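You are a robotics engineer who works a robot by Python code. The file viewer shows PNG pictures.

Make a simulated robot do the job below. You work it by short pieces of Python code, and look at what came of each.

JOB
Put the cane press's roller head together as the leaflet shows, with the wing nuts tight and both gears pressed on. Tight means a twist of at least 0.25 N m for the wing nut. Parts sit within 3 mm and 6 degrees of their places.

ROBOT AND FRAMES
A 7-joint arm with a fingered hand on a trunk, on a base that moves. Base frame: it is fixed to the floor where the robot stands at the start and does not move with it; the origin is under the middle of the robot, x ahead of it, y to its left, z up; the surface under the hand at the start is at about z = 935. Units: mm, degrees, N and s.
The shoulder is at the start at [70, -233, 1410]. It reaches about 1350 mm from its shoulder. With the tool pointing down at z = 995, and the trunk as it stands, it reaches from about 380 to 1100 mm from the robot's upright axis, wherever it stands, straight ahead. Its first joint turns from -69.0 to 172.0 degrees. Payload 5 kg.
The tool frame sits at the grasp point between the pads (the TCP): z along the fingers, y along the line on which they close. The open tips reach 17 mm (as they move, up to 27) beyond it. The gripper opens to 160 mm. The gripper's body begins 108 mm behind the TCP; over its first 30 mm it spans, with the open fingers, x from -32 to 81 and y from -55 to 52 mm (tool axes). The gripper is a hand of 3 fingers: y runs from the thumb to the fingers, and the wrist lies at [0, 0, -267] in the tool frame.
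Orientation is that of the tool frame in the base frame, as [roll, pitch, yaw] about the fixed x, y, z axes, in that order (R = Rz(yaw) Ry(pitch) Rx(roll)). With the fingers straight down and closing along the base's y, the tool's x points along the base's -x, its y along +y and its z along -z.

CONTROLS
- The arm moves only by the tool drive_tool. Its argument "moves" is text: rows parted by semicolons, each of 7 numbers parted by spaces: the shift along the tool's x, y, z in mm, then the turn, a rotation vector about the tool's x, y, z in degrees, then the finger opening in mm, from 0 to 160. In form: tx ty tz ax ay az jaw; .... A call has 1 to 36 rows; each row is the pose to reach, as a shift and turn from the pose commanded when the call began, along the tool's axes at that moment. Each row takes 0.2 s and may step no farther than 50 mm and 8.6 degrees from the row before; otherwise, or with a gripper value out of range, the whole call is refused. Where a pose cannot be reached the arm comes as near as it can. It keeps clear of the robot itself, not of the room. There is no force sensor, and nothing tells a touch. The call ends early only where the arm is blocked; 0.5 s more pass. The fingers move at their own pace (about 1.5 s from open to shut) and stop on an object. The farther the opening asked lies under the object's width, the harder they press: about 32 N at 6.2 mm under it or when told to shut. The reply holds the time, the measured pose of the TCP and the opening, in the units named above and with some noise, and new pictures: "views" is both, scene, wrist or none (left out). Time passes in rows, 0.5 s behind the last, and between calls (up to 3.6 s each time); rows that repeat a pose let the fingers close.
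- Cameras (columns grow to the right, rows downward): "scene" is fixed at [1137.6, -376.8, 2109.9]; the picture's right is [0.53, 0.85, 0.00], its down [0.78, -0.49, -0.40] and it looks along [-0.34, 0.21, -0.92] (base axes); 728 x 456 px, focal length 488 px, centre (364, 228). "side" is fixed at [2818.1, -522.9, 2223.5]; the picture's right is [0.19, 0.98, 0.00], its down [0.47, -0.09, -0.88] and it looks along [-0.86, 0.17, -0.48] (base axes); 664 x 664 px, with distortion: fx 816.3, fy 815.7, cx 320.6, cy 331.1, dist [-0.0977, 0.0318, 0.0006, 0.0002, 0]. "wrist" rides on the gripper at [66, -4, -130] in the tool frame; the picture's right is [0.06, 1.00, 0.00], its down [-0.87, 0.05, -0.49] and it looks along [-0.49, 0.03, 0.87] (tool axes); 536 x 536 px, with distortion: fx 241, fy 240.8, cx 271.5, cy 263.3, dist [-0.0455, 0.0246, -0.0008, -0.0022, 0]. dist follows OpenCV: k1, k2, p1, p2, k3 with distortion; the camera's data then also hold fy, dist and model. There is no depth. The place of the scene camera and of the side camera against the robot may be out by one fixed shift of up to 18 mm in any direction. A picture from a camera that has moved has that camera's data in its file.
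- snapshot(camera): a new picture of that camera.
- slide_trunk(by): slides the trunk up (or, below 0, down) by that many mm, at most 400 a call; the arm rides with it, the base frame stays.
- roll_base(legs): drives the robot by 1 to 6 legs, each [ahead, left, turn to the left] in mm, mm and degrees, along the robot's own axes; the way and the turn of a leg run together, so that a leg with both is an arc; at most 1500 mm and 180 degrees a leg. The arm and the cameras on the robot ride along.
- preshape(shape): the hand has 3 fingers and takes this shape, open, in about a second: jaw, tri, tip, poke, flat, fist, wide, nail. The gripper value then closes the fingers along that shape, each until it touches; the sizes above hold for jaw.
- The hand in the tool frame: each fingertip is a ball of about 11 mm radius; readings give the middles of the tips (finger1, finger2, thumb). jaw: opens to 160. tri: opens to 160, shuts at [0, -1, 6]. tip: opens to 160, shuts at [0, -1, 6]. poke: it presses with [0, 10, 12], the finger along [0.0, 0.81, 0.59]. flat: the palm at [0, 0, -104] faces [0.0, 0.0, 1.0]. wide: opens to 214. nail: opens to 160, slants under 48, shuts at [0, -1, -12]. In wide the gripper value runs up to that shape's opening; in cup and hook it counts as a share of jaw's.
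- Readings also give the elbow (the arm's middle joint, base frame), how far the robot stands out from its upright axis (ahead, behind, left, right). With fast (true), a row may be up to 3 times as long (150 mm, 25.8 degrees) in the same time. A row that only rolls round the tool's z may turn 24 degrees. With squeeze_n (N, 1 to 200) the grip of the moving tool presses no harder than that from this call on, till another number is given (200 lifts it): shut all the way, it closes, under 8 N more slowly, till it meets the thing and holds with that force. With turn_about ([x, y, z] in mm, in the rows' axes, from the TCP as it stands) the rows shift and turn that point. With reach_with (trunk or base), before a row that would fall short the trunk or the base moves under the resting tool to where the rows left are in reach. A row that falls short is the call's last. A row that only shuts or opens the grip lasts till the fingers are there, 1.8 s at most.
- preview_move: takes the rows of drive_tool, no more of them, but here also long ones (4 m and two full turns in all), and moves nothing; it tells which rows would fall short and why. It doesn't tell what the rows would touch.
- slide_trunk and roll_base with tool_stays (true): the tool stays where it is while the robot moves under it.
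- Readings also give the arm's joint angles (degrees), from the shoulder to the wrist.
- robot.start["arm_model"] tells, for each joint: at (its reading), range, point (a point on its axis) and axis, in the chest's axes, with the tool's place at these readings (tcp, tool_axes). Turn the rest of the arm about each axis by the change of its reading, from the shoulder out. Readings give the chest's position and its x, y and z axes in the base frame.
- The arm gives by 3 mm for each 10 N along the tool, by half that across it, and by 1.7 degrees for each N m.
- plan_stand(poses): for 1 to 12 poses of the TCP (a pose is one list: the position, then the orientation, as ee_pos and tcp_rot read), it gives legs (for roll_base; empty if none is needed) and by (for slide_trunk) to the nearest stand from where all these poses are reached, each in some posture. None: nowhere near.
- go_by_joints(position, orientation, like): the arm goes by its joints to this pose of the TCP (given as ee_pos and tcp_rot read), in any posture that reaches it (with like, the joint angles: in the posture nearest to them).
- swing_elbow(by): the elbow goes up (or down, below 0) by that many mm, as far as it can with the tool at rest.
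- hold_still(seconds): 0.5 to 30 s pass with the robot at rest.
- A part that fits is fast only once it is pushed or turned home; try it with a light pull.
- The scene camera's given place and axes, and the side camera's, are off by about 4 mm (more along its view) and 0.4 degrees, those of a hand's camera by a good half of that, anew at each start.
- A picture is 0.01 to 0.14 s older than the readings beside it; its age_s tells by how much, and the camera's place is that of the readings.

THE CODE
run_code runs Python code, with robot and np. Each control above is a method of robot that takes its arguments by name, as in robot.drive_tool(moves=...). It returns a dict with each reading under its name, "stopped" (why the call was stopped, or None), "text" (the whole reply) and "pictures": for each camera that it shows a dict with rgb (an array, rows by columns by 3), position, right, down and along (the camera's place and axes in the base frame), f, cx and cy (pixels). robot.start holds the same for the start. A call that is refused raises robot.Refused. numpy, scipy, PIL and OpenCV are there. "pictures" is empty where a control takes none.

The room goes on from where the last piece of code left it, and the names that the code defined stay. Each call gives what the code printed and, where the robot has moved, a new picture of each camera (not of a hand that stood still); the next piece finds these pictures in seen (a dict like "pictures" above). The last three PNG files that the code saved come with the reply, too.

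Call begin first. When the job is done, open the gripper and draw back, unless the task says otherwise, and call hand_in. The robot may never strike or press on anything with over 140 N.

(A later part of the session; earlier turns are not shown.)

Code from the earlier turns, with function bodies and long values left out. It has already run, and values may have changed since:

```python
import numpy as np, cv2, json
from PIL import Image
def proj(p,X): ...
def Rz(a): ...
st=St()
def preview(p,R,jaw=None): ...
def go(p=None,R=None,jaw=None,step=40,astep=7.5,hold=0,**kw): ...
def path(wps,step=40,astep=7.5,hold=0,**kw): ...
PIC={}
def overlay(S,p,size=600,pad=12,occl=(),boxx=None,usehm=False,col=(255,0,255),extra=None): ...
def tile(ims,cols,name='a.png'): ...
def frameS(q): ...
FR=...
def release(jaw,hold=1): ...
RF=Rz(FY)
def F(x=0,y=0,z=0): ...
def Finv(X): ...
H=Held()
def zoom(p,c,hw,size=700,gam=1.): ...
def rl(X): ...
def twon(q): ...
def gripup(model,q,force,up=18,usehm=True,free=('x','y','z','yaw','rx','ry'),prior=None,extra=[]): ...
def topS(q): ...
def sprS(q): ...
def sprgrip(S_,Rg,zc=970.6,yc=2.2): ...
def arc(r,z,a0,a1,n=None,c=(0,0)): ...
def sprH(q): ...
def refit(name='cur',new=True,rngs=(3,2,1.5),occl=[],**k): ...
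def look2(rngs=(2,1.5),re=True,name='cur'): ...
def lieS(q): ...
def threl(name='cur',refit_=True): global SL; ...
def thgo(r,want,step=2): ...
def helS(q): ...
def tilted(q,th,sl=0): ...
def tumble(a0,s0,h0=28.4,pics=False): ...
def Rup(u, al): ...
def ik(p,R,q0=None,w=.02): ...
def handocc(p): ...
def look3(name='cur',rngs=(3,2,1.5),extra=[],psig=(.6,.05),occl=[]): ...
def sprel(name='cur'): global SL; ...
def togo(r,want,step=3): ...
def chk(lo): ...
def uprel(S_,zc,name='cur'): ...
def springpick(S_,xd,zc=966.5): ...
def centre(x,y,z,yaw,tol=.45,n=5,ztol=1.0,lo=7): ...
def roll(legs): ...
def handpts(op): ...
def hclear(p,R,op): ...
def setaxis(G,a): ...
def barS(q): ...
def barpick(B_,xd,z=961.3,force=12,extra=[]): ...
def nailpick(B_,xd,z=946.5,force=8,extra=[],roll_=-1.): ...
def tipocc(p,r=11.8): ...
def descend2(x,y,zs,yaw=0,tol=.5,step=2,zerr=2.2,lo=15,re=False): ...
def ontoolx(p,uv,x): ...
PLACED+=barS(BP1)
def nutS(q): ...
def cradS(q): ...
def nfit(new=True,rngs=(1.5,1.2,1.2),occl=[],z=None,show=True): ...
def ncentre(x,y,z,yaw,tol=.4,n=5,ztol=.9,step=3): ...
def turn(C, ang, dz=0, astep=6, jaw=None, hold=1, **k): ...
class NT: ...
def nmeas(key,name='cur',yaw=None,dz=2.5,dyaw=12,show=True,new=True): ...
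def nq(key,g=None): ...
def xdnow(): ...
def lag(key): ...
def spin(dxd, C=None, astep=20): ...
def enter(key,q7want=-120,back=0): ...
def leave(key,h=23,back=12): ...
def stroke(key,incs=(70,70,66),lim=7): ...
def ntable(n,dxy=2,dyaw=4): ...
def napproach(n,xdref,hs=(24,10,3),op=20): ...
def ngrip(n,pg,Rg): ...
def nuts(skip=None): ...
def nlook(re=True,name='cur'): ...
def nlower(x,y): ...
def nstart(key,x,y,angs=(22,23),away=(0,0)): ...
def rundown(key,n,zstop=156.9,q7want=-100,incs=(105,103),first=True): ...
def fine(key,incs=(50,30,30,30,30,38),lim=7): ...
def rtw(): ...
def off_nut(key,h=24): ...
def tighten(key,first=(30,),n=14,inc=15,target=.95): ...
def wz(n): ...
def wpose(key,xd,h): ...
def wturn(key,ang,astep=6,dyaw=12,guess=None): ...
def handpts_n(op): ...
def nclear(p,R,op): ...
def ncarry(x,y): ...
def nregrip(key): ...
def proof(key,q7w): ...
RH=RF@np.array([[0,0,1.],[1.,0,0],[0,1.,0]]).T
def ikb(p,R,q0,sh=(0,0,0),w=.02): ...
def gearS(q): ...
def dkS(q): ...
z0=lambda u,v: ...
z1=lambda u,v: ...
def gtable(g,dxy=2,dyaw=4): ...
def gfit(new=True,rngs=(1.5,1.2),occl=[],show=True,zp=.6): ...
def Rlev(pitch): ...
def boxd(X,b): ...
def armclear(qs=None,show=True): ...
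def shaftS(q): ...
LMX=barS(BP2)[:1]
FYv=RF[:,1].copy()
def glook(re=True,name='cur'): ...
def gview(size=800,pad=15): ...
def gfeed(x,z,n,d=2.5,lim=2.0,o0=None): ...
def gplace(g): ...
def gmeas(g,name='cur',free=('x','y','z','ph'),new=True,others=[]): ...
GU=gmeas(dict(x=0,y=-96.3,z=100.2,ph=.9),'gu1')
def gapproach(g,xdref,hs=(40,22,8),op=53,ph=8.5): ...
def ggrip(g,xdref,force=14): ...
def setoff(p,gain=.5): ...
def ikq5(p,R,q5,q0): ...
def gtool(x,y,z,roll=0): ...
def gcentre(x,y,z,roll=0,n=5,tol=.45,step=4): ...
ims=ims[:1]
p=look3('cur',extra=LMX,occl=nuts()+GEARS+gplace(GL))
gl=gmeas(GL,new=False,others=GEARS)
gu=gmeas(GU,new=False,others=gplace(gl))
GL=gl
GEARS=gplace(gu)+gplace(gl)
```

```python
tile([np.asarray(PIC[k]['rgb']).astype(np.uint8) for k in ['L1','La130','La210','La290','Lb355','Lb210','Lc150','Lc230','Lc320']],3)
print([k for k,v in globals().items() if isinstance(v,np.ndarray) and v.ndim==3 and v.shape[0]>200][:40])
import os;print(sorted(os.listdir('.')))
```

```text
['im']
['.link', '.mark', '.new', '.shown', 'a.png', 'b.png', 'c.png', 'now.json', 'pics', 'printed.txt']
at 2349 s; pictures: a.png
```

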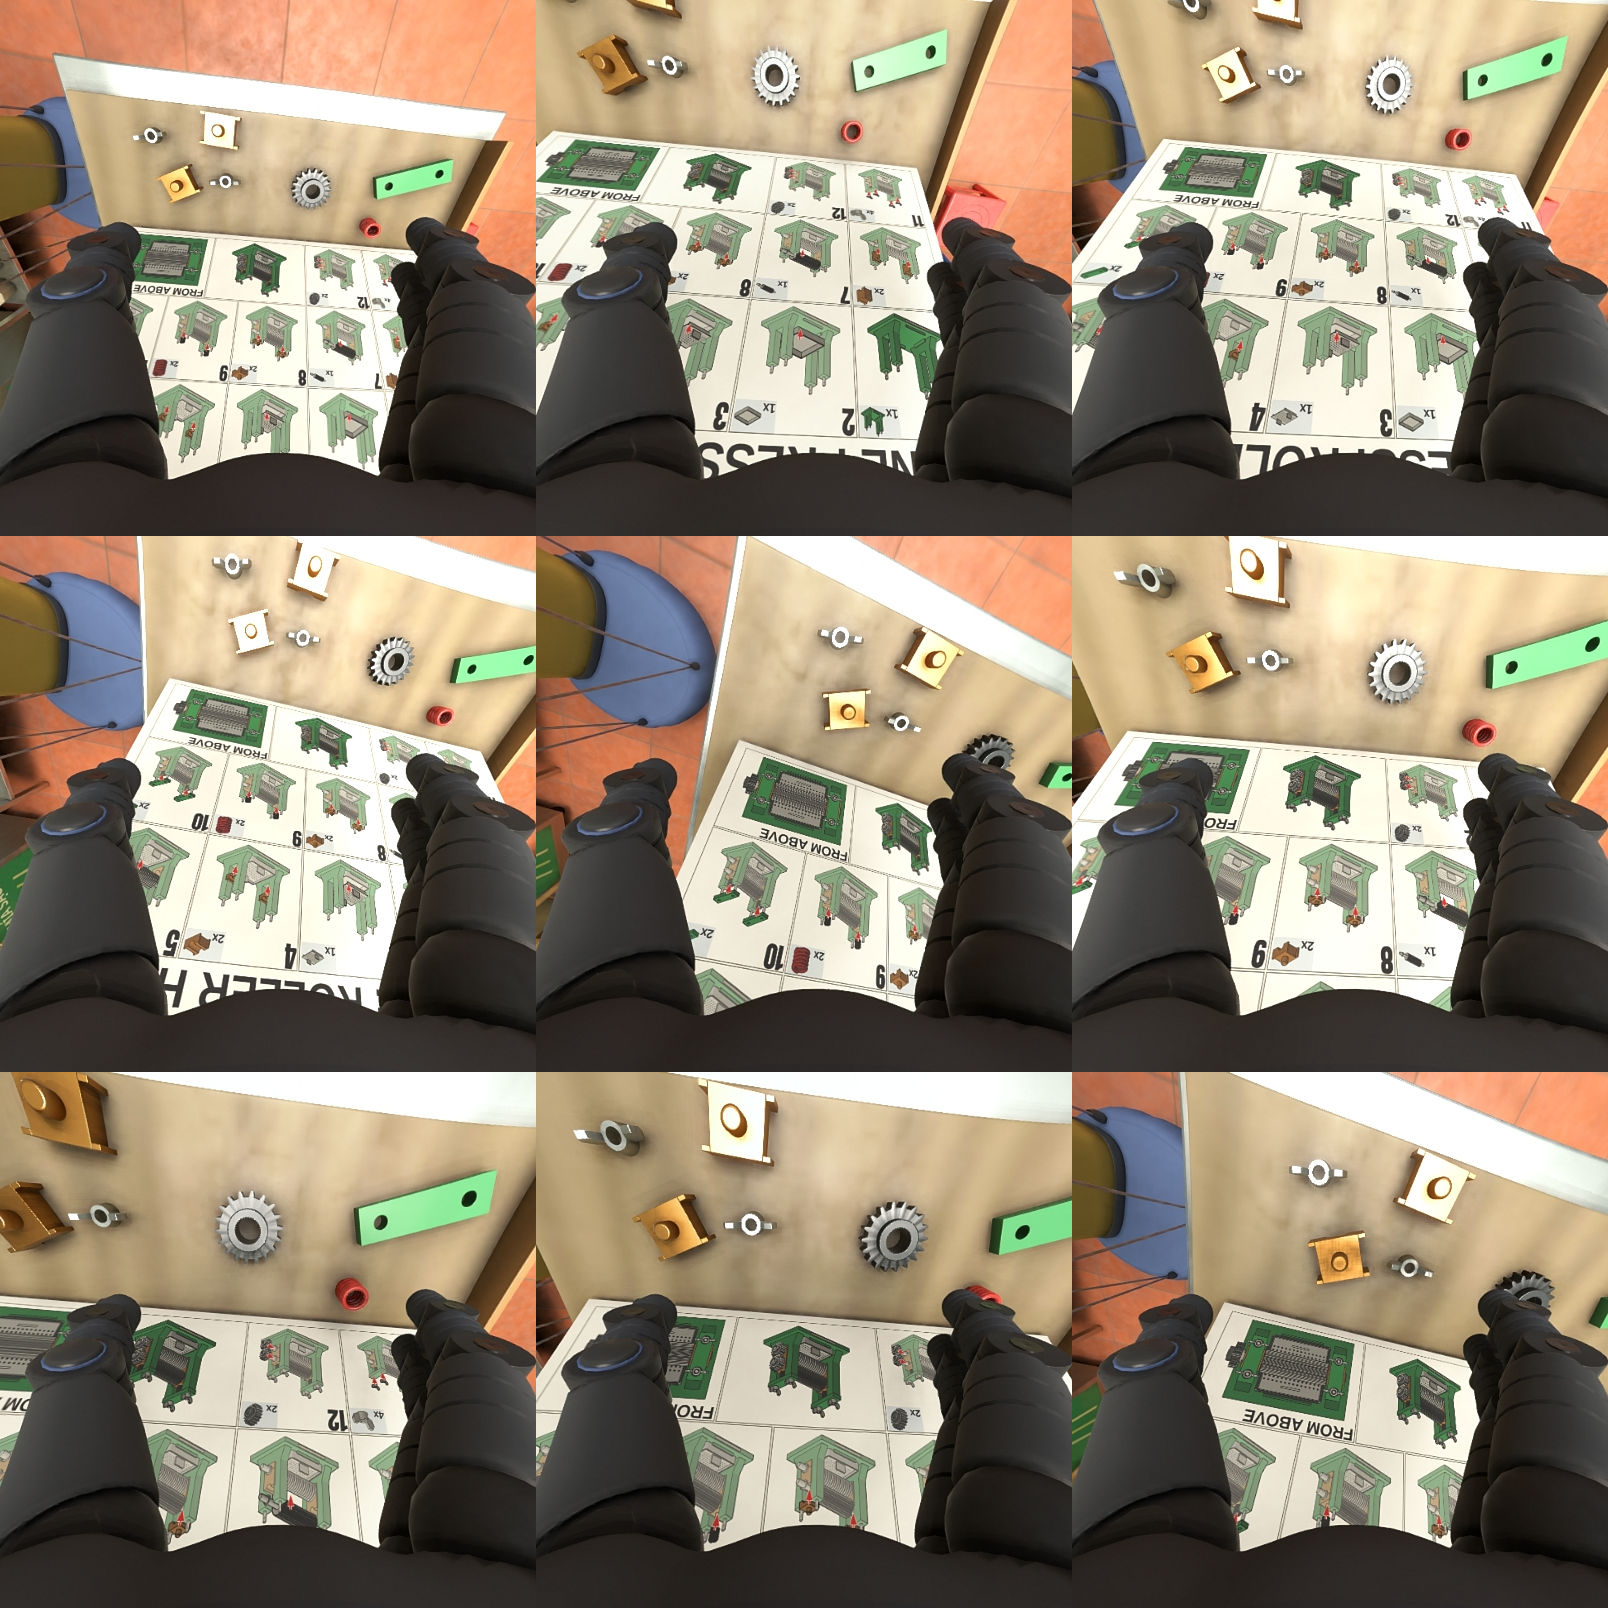

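```python
for k in ['V1','V2','V3','V4','V5','V6','U0','U1','U2','U3','U4','U5','S6','S7','S8']:
    pt,Rt=PIC[k]['tool'];print(k,Finv(pt).round(),(RF.T@Rt[:,2]).round(2),(RF.T@Rt[:,0]).round(2))
print(len(PLACED))
go(jaw=130,hold=3,verbose=False)
go(F(0,-50,250),Rlev(0),step=25,hold=2);armclear()
p=look3('fin0',extra=[],occl=nuts()+GEARS,rngs=(5,3,2,1.5),psig=(2,.2))
print(look3.d@RF)
tile([overlay(frameS(FR)+PLACED+nuts()+GEARS,'fin0',900,occl=handocc(p),boxx=(275,170,170)),zoom('fin0',(275,170),170,900,gam=.8)],2)
```

```text
V1 [ -5.  20. 198.] [ 0.02  0.03 -1.  ] [-1.    0.   -0.02]
V2 [ -3.   8. 197.] [ 0.01  0.01 -1.  ] [-1.    0.   -0.01]
V3 [ -3.  -3. 167.] [ 0.   -0.04 -1.  ] [ 0.01 -1.    0.04]
V4 [  1.  76. 154.] [ 0.03  0.01 -1.  ] [-1.   -0.02 -0.03]
V5 [ -2.   8. 197.] [ 0.03  0.01 -1.  ] [-1.   -0.02 -0.03]
V6 [  1. -74. 154.] [ 0.03  0.02 -1.  ] [-1.    0.   -0.03]
U0 [  38. -217.   22.] [ 0.01 -0.01 -1.  ] [-1.   -0.01 -0.01]
U1 [  38. -222.   20.] [ 0.   -0.01 -1.  ] [-1.   -0.01 -0.  ]
U2 [  38. -227.   19.] [ 0. -0. -1.] [-1.   -0.01 -0.  ]
U3 [  38. -232.   19.] [ 0. -0. -1.] [-1.   -0.01 -0.  ]
U4 [  40. -238.   17.] [ 0. -0. -1.] [-1.   -0.01 -0.  ]
U5 [  39. -243.   14.] [ 0. -0. -1.] [-1.   -0.01 -0.  ]
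S6 [  75. -285.   51.] [ 0.    0.03 -1.  ] [-1.   -0.01 -0.  ]
S7 [247. 388.  99.] [-0.03  0.   -1.  ] [-0. -1. -0.]
S8 [244. 380.  60.] [-0.03  0.   -1.  ] [-0. -1. -0.]
74
t 2353.3 pos [ 724.  -120.4 1210.8] err [-0.74  1.65 -0.16] rerr [ 0.02 -0.1  -0.14] open 129.3 q [ 129.6   46.7 -125.2  118.7  -73.5   20.3  144. ] stop None
clearance (dark block, table) {'fore': (605, 575), 'link': (540, 496), 'neck': (494, 441)} P4 [-32. -25. 609.] elbow [-335. -308.  708.] q [ 130.   47. -125.  119.  -74.   20.  144.]
[-0.33 -1.35  0.21]
at 2353 s; pictures: scene, wrist, side, a.png
```

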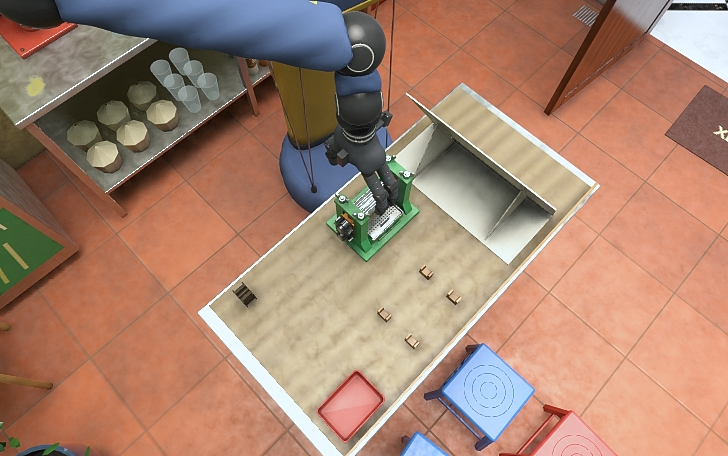

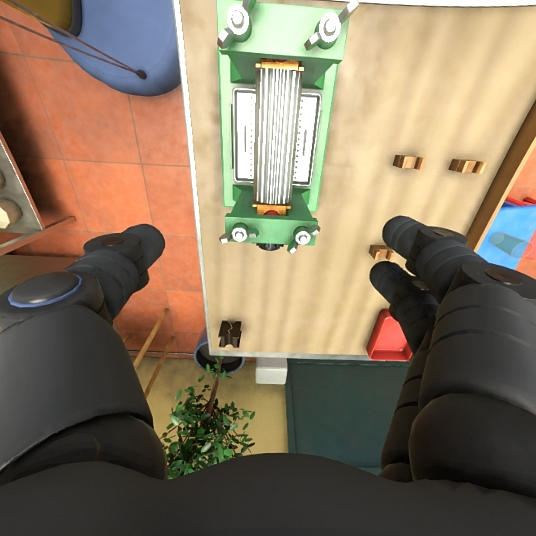

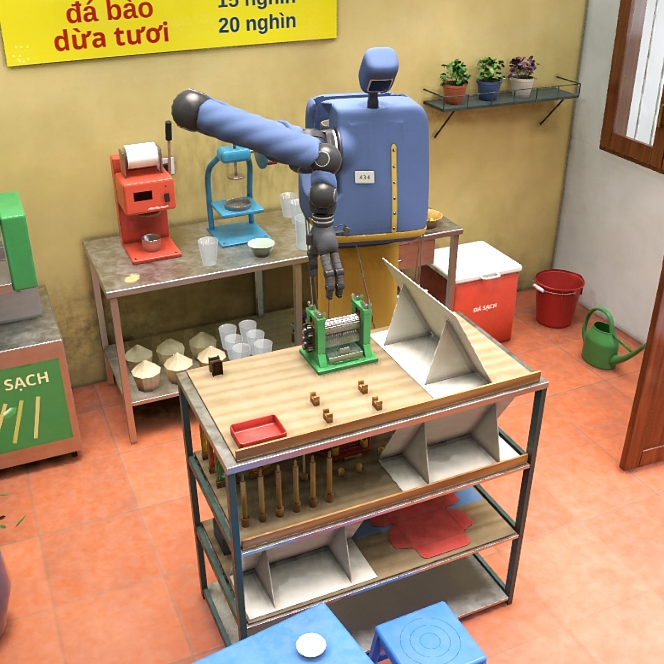

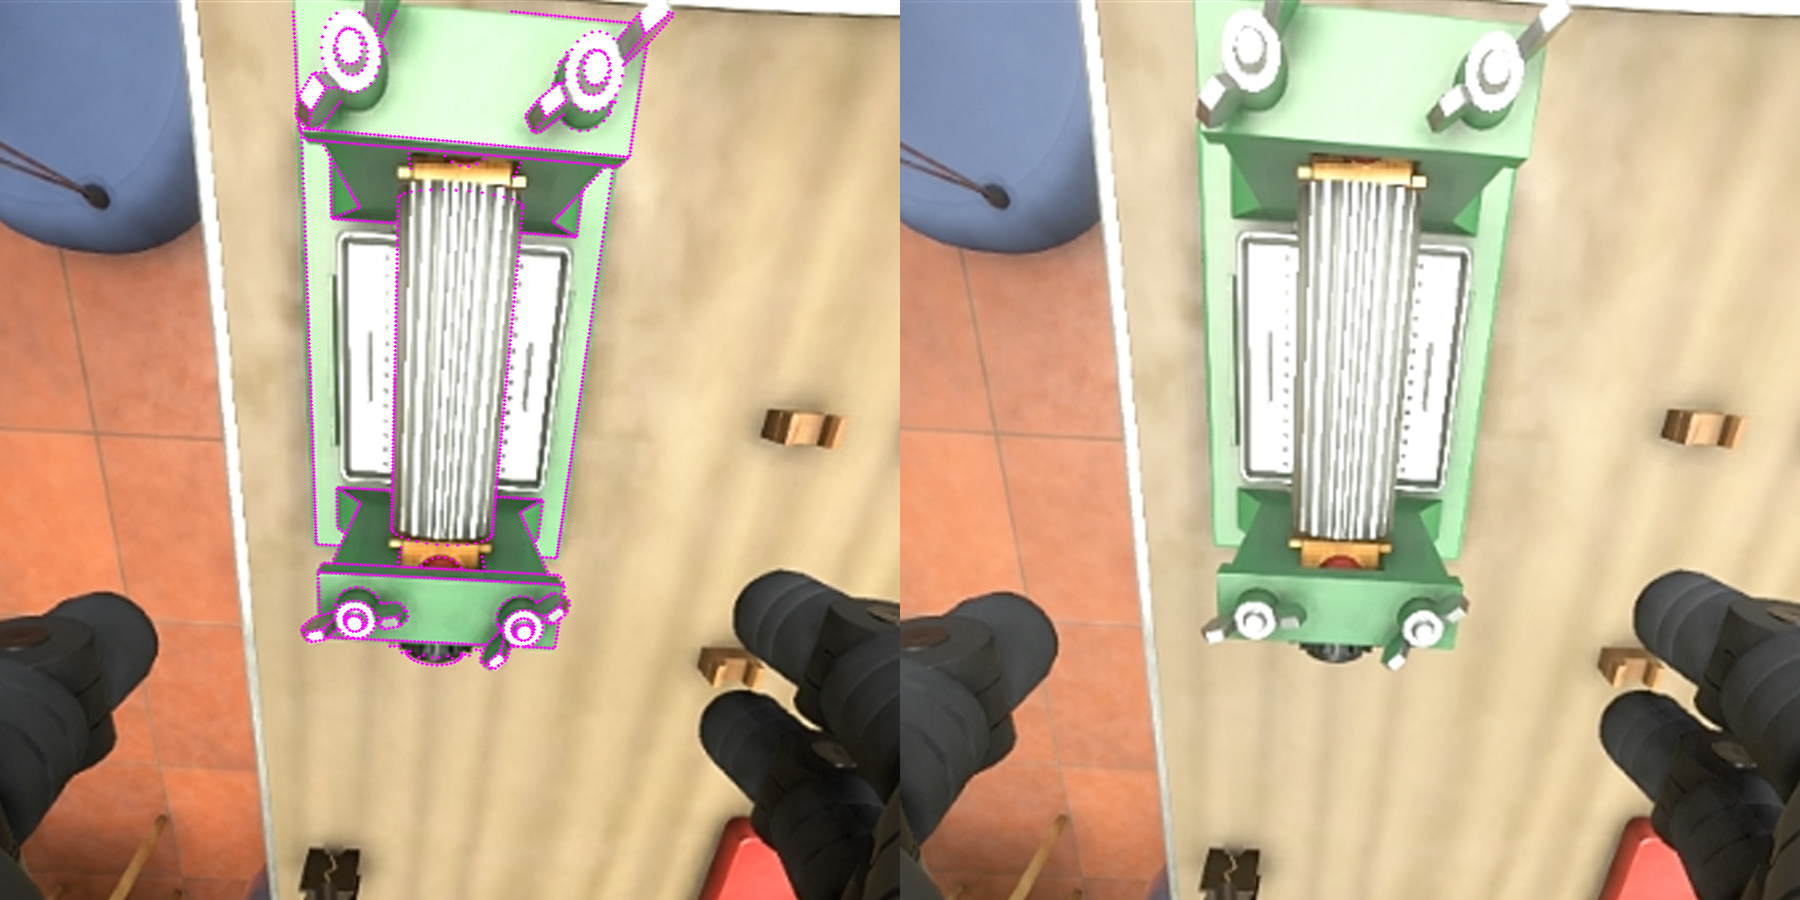

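```python
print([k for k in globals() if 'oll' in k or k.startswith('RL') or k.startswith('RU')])
Rm=Rlev(0)@Rz(-90);print(RF.T@Rm)
st.off=np.zeros(3);st.roff=np.eye(3)
preview(F(-125,0,110),Rm,160)
path([(F(-60,-20,260),Rm,160),(F(-125,0,250),Rm,160)],step=25,hold=1);armclear()
```

```text
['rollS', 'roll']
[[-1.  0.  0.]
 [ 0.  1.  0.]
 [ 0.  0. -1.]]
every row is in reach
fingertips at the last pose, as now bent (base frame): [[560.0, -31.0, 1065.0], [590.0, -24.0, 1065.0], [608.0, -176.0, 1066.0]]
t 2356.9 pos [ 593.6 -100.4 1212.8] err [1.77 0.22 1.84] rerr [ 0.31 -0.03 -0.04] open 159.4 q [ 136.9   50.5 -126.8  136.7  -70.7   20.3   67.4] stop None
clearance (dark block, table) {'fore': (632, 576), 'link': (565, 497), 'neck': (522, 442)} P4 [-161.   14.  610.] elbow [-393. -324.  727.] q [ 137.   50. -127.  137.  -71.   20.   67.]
at 2357 s; pictures: scene, wrist, side
```

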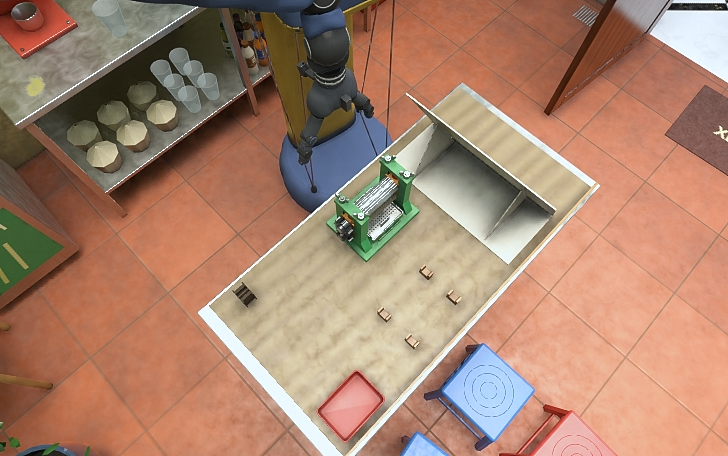

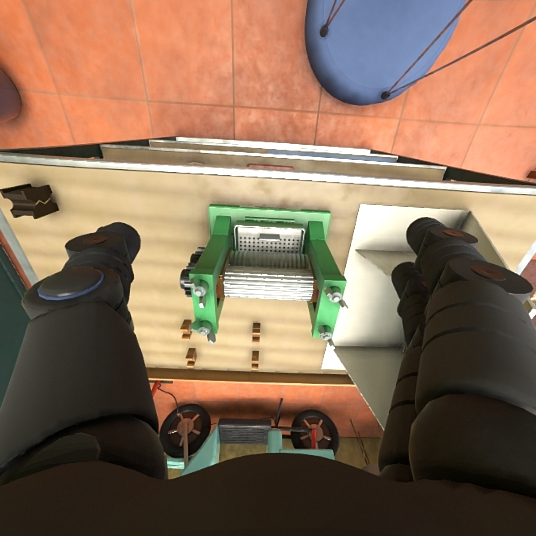

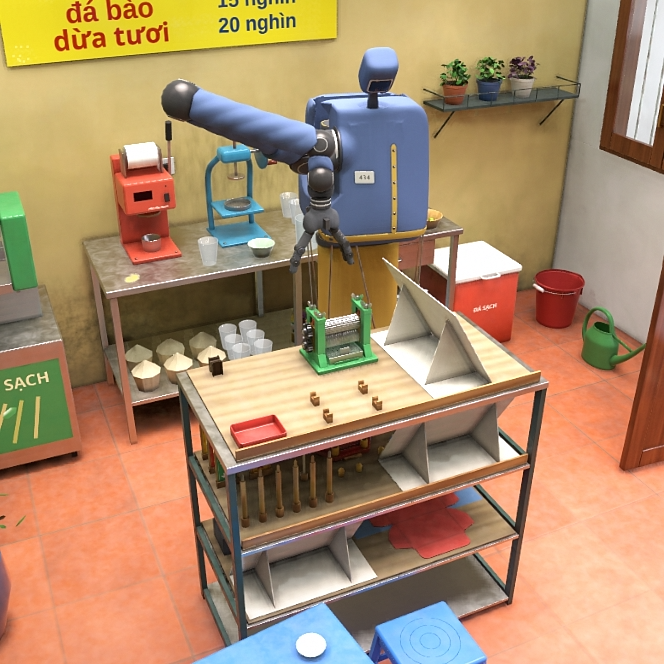

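```python
go(F(-120,0,110),Rm,160,step=20,hold=2)
p=look3('fin1',extra=[],occl=nuts()+GEARS,rngs=(5,3,2,1.5),psig=(2,.2));print(look3.d@RF)
tile([overlay(frameS(FR)+PLACED+nuts()+GEARS,'fin1',900,occl=handocc(p),boxx=(268,350,125)),zoom('fin1',(268,350),125,900,gam=.8)],2)
```

```text
t 2359.7 pos [ 598.7  -99.2 1070.8] err [ 1.99  0.33 -0.16] rerr [ 0.29  0.07 -0.14] open 159.4 q [ 120.3   50.2 -128.1  135.6  -66.9    3.5   66.8] stop None
[-1.36 -1.12  0.43]
at 2360 s; pictures: scene, wrist, side, a.png
```

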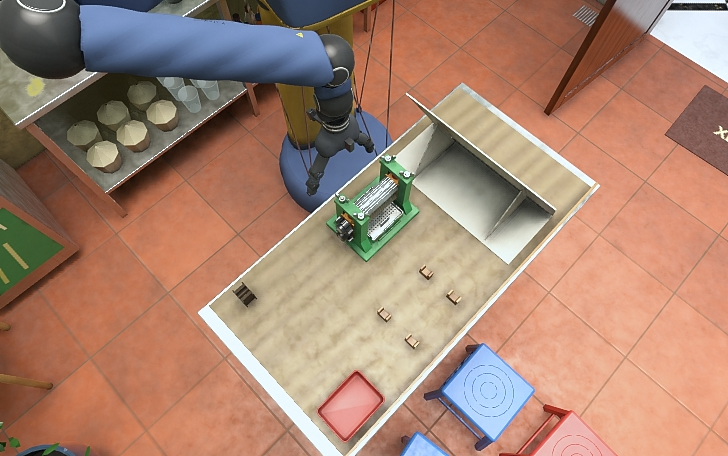

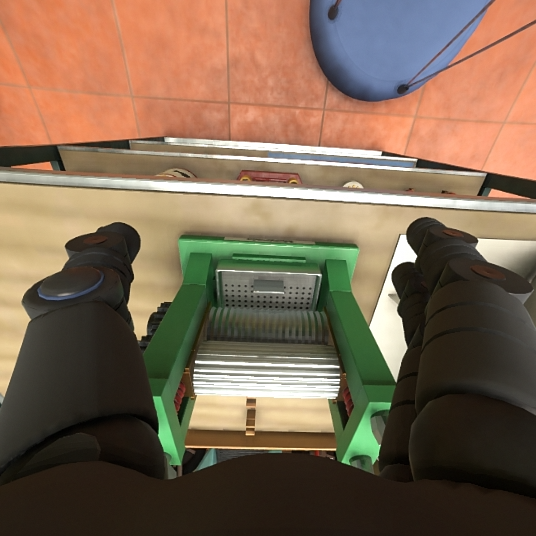

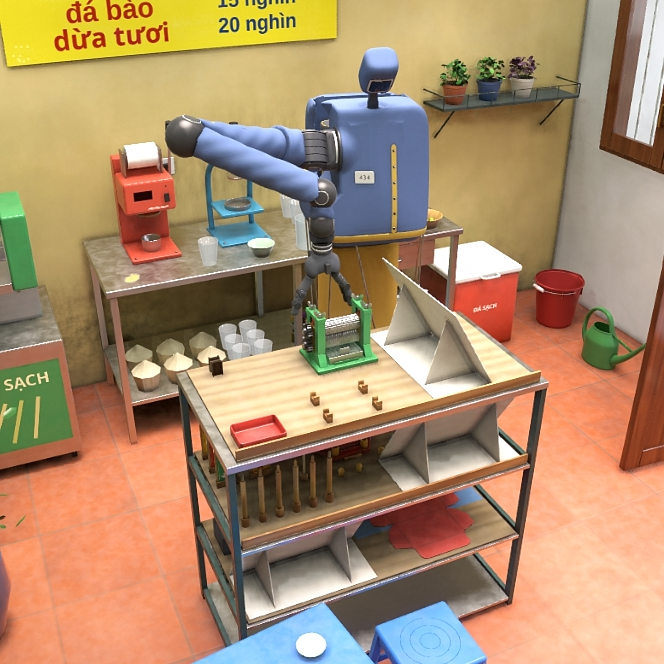

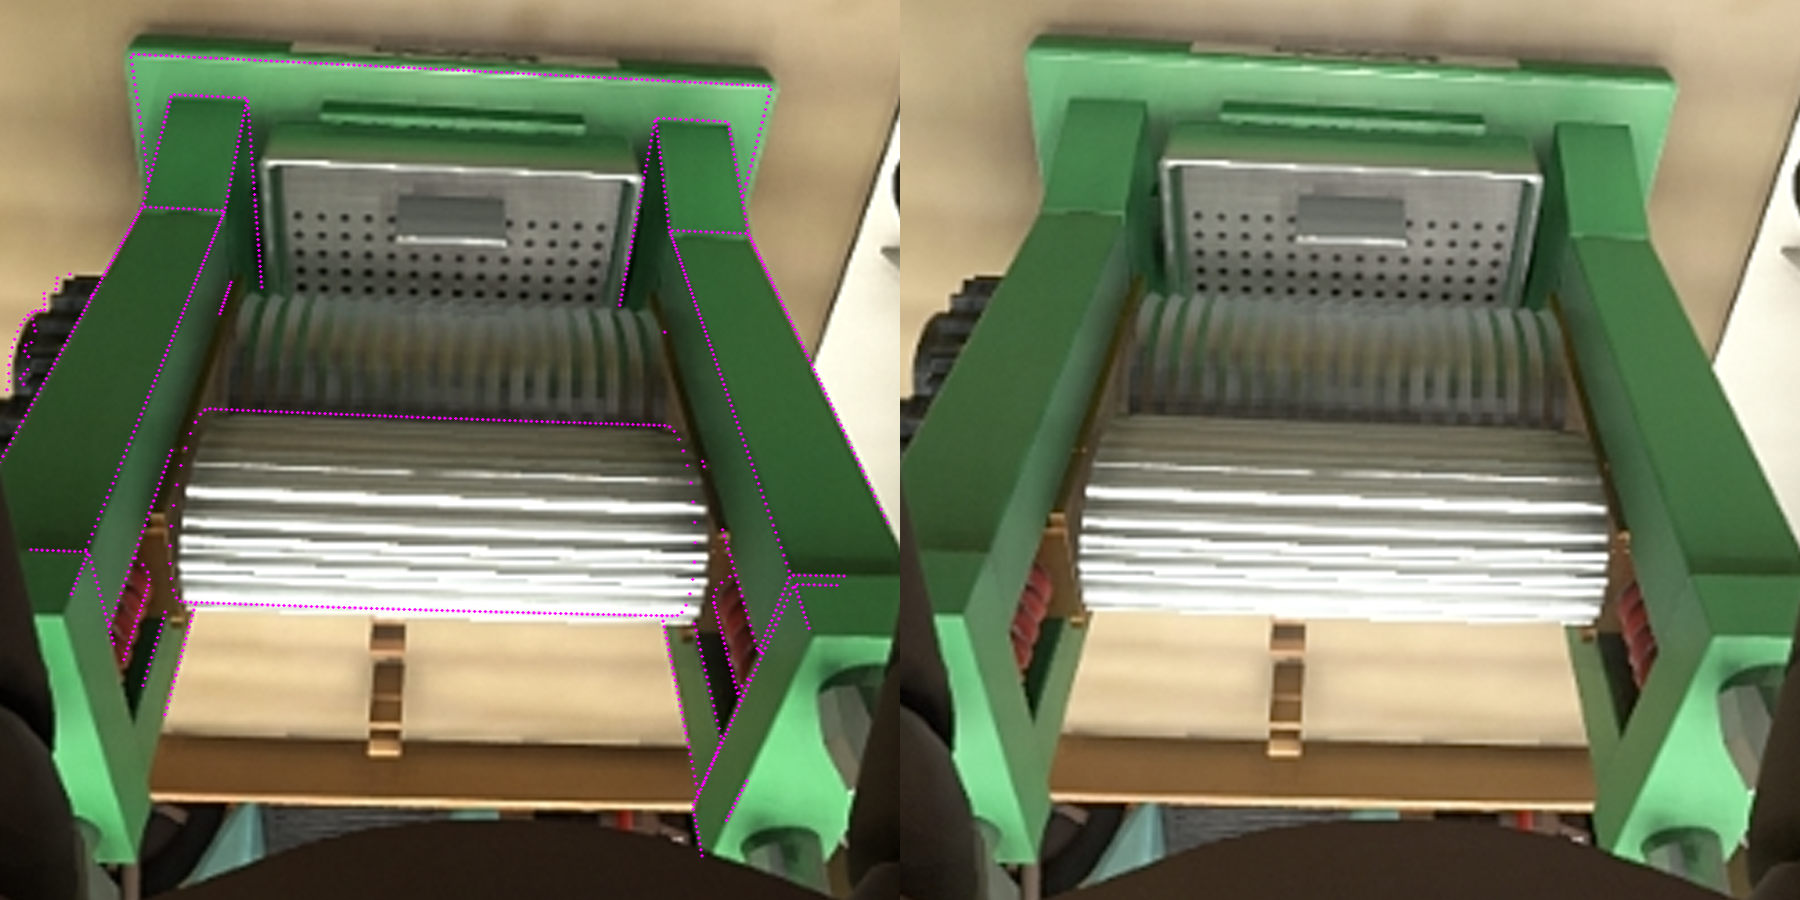

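```python
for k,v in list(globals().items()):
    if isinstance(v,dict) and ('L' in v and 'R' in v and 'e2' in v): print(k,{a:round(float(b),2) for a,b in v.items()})
print(FR)
for s in PLACED:
    V=np.array([Finv(x) for x in s['V']])
    if V[:,1].max()-V[:,1].min()>100: print(V.min(0),V.max(0))
from scipy.ndimage import map_coordinates
def strip(p,x,z0,z1,y0=-100,y1=100,k=8):
    ys=np.arange(y0,y1,1/k);rows=[]
    for (xx,zz) in zip(x,np.linspace(z0,z1,len(x)) if np.isscalar(z0) else z0):
        X=np.array([F(xx,0,zz)])+ys[:,None]*FYv;uv=proj(p,X)
        rows.append(np.stack([map_coordinates(np.asarray(p['rgb'])[:,:,c].astype(float),[uv[:,1],uv[:,0]],order=3) for c in range(3)],-1))
    return np.clip(np.array(rows),0,255).astype(np.uint8)
p=PIC['fin1']
def unwrap(p,zc,R,a0,a1,n=200):
    a=np.radians(np.linspace(a0,a1,n));im=strip(p,-R*np.sin(a),zc+R*np.cos(a),None);im=(255*(im/255.)**.7).astype(np.uint8)
    for y in range(-95,100,5): cv2.line(im,((y+100)*8,0),((y+100)*8,14 if y%10==0 else 7),(255,0,255),1)
    for y in range(-90,100,10): cv2.putText(im,str(y),((y+100)*8-12,28),cv2.FONT_HERSHEY_PLAIN,1,(255,0,255))
    return im
Image.fromarray(np.vstack([unwrap(p,100,22,0,100),unwrap(p,54.5,22,35,110)])).save('a.png')
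```

```text
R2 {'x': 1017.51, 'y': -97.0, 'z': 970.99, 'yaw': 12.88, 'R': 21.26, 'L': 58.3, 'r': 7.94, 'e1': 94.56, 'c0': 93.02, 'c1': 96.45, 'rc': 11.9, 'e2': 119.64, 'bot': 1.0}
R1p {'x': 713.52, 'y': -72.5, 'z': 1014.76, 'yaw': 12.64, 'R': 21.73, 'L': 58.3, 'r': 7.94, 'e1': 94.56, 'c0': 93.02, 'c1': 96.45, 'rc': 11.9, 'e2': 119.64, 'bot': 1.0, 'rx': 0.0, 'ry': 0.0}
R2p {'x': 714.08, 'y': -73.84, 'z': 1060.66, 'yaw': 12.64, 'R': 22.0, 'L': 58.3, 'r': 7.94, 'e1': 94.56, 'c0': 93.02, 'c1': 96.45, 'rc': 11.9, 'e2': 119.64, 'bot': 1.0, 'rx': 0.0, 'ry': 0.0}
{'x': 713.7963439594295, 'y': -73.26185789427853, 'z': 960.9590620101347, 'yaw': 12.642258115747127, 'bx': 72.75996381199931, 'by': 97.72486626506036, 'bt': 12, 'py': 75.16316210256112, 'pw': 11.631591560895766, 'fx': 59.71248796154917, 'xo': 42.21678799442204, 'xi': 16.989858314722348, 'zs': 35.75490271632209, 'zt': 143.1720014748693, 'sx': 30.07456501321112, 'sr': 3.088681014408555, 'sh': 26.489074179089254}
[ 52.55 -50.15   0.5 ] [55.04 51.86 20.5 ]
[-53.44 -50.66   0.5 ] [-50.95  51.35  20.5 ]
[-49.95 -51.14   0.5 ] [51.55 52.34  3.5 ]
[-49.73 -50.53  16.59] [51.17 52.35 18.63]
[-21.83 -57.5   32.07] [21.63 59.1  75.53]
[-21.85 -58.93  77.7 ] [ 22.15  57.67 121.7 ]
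at 2360 s; pictures: a.png
```

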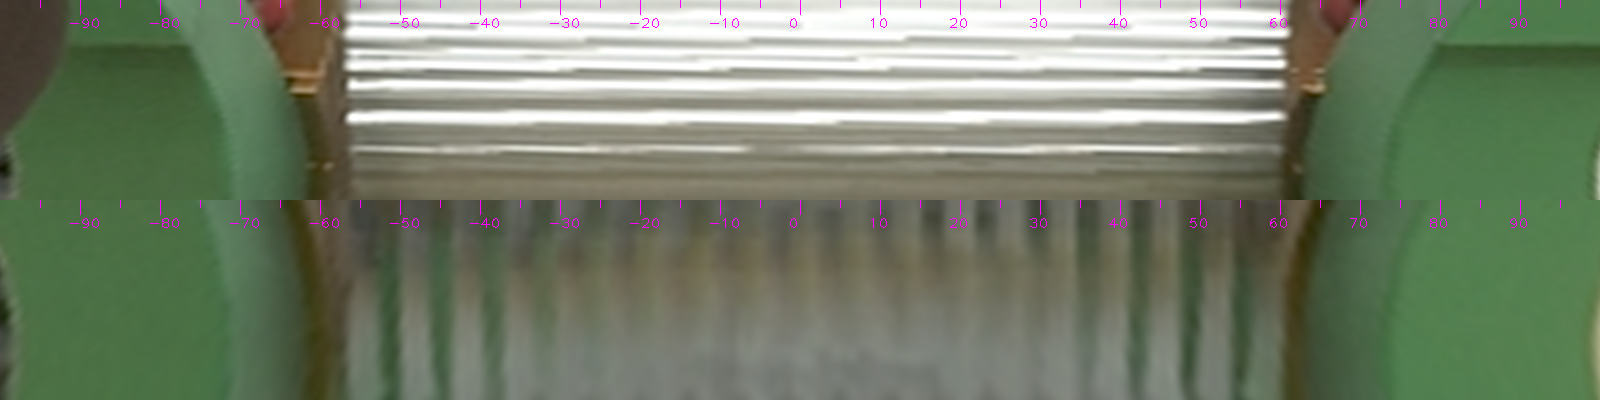

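```python
st.off=np.zeros(3);st.roff=np.eye(3)
path([(F(-125,0,270),Rm,160),(F(-60,-200,330),Rm,160),(F(20,-330,330),Rm,160)],step=30,hold=2);armclear()
r=robot.hold_still(seconds=3)
sc=robot.snapshot(camera='scene')['pictures']['scene'];sd=robot.snapshot(camera='side')['pictures']['side']
s0=robot.start['pictures']
a=np.hstack([np.asarray(s0['scene']['rgb']),np.asarray(sc['rgb'])]).astype(np.uint8)
Image.fromarray(a).save('a.png')
Image.fromarray(np.hstack([np.asarray(s0['side']['rgb']),np.asarray(sd['rgb'])]).astype(np.uint8)).save('b.png')
Image.fromarray(np.hstack([zoom(sc,(372,208),62,700),zoom(sd,(338,333),52,700)])).save('c.png')
```

```text
t 2364.6 pos [ 804.8 -390.6 1290.9] err [-0.74  0.28 -0.06] rerr [-0.02  0.1  -0.04] open 159.4 q [ 139.3   53.2 -139.    91.6  -83.1   26.5   14.9] stop None
clearance (dark block, table) {'fore': (610, 652), 'link': (533, 576), 'neck': (479, 522)} P4 [   2. -287.  686.] elbow [-420. -340.  713.] q [ 139.   53. -139.   92.  -83.   26.   15.]
at 2368 s; pictures: scene, wrist, side, a.png, b.png, c.png
```

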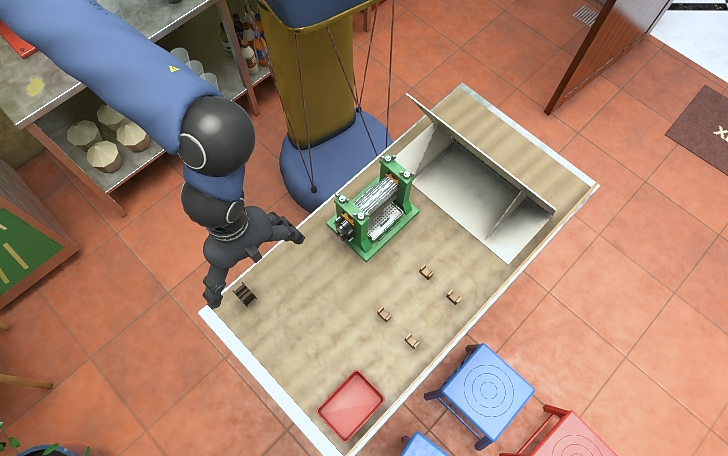

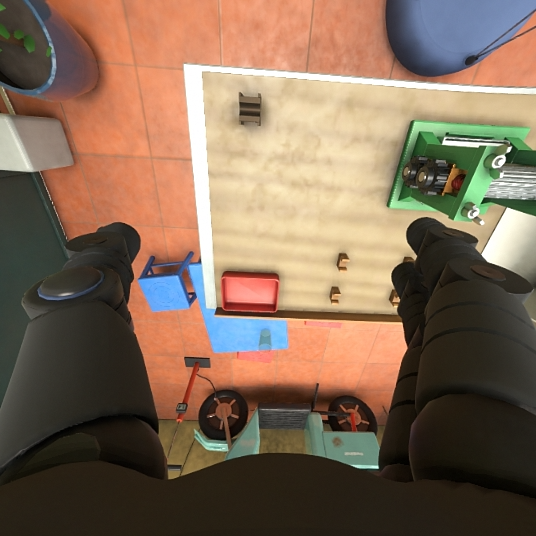

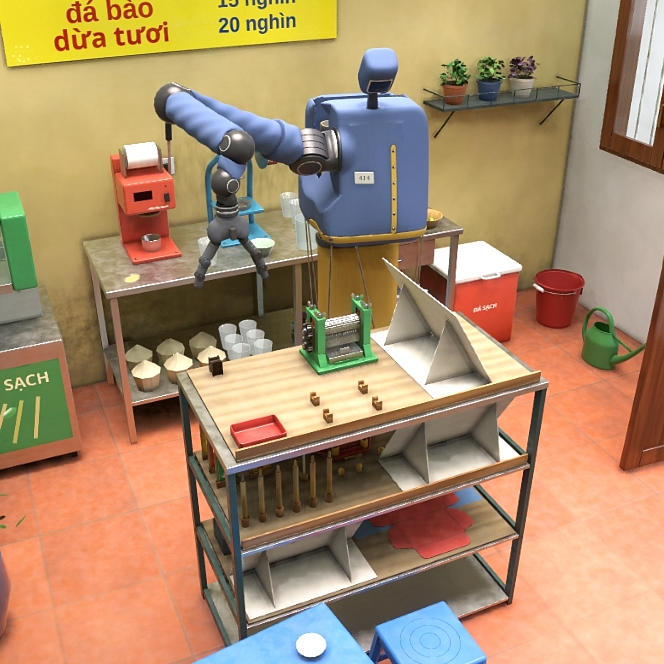

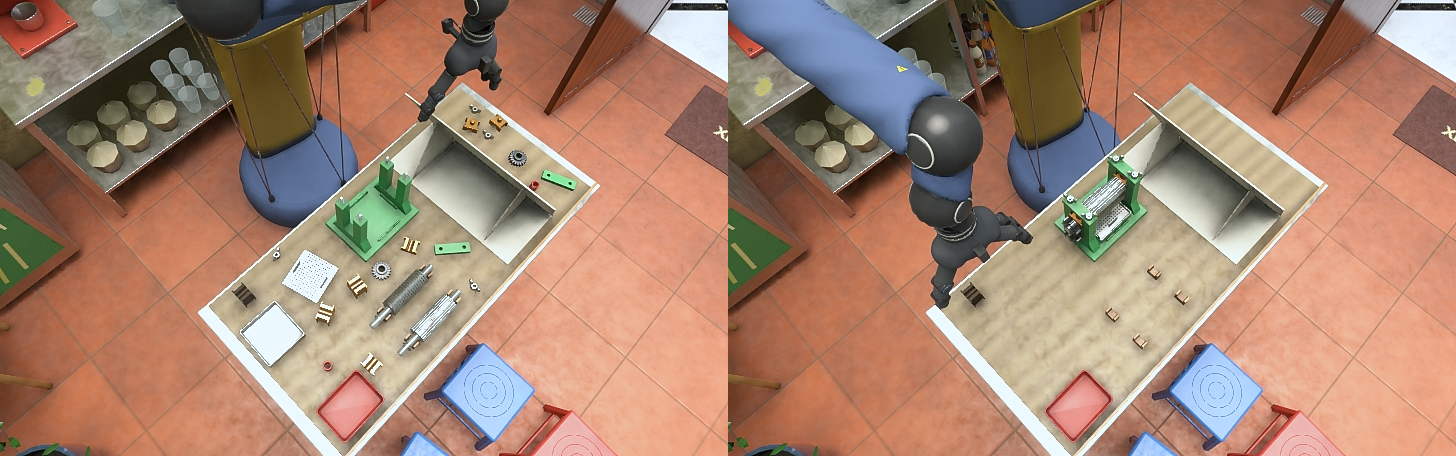

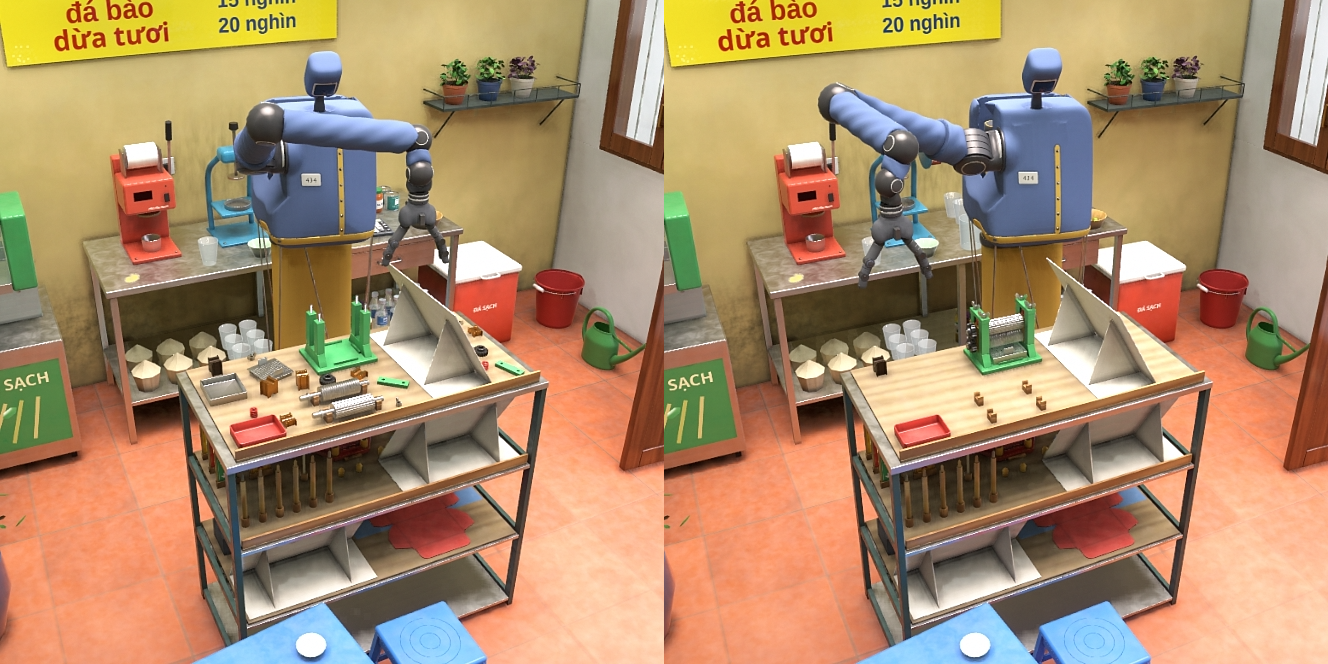

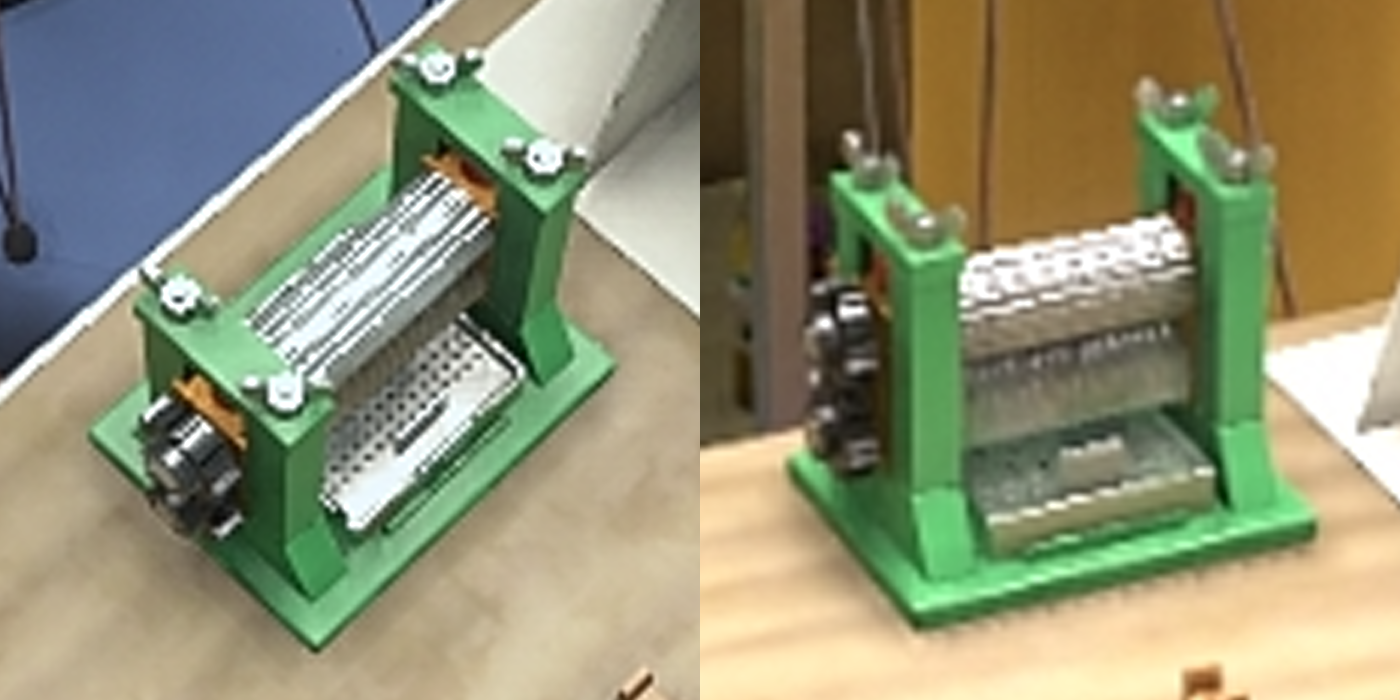

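Request:
hand_in()

```text
Handed in.
```

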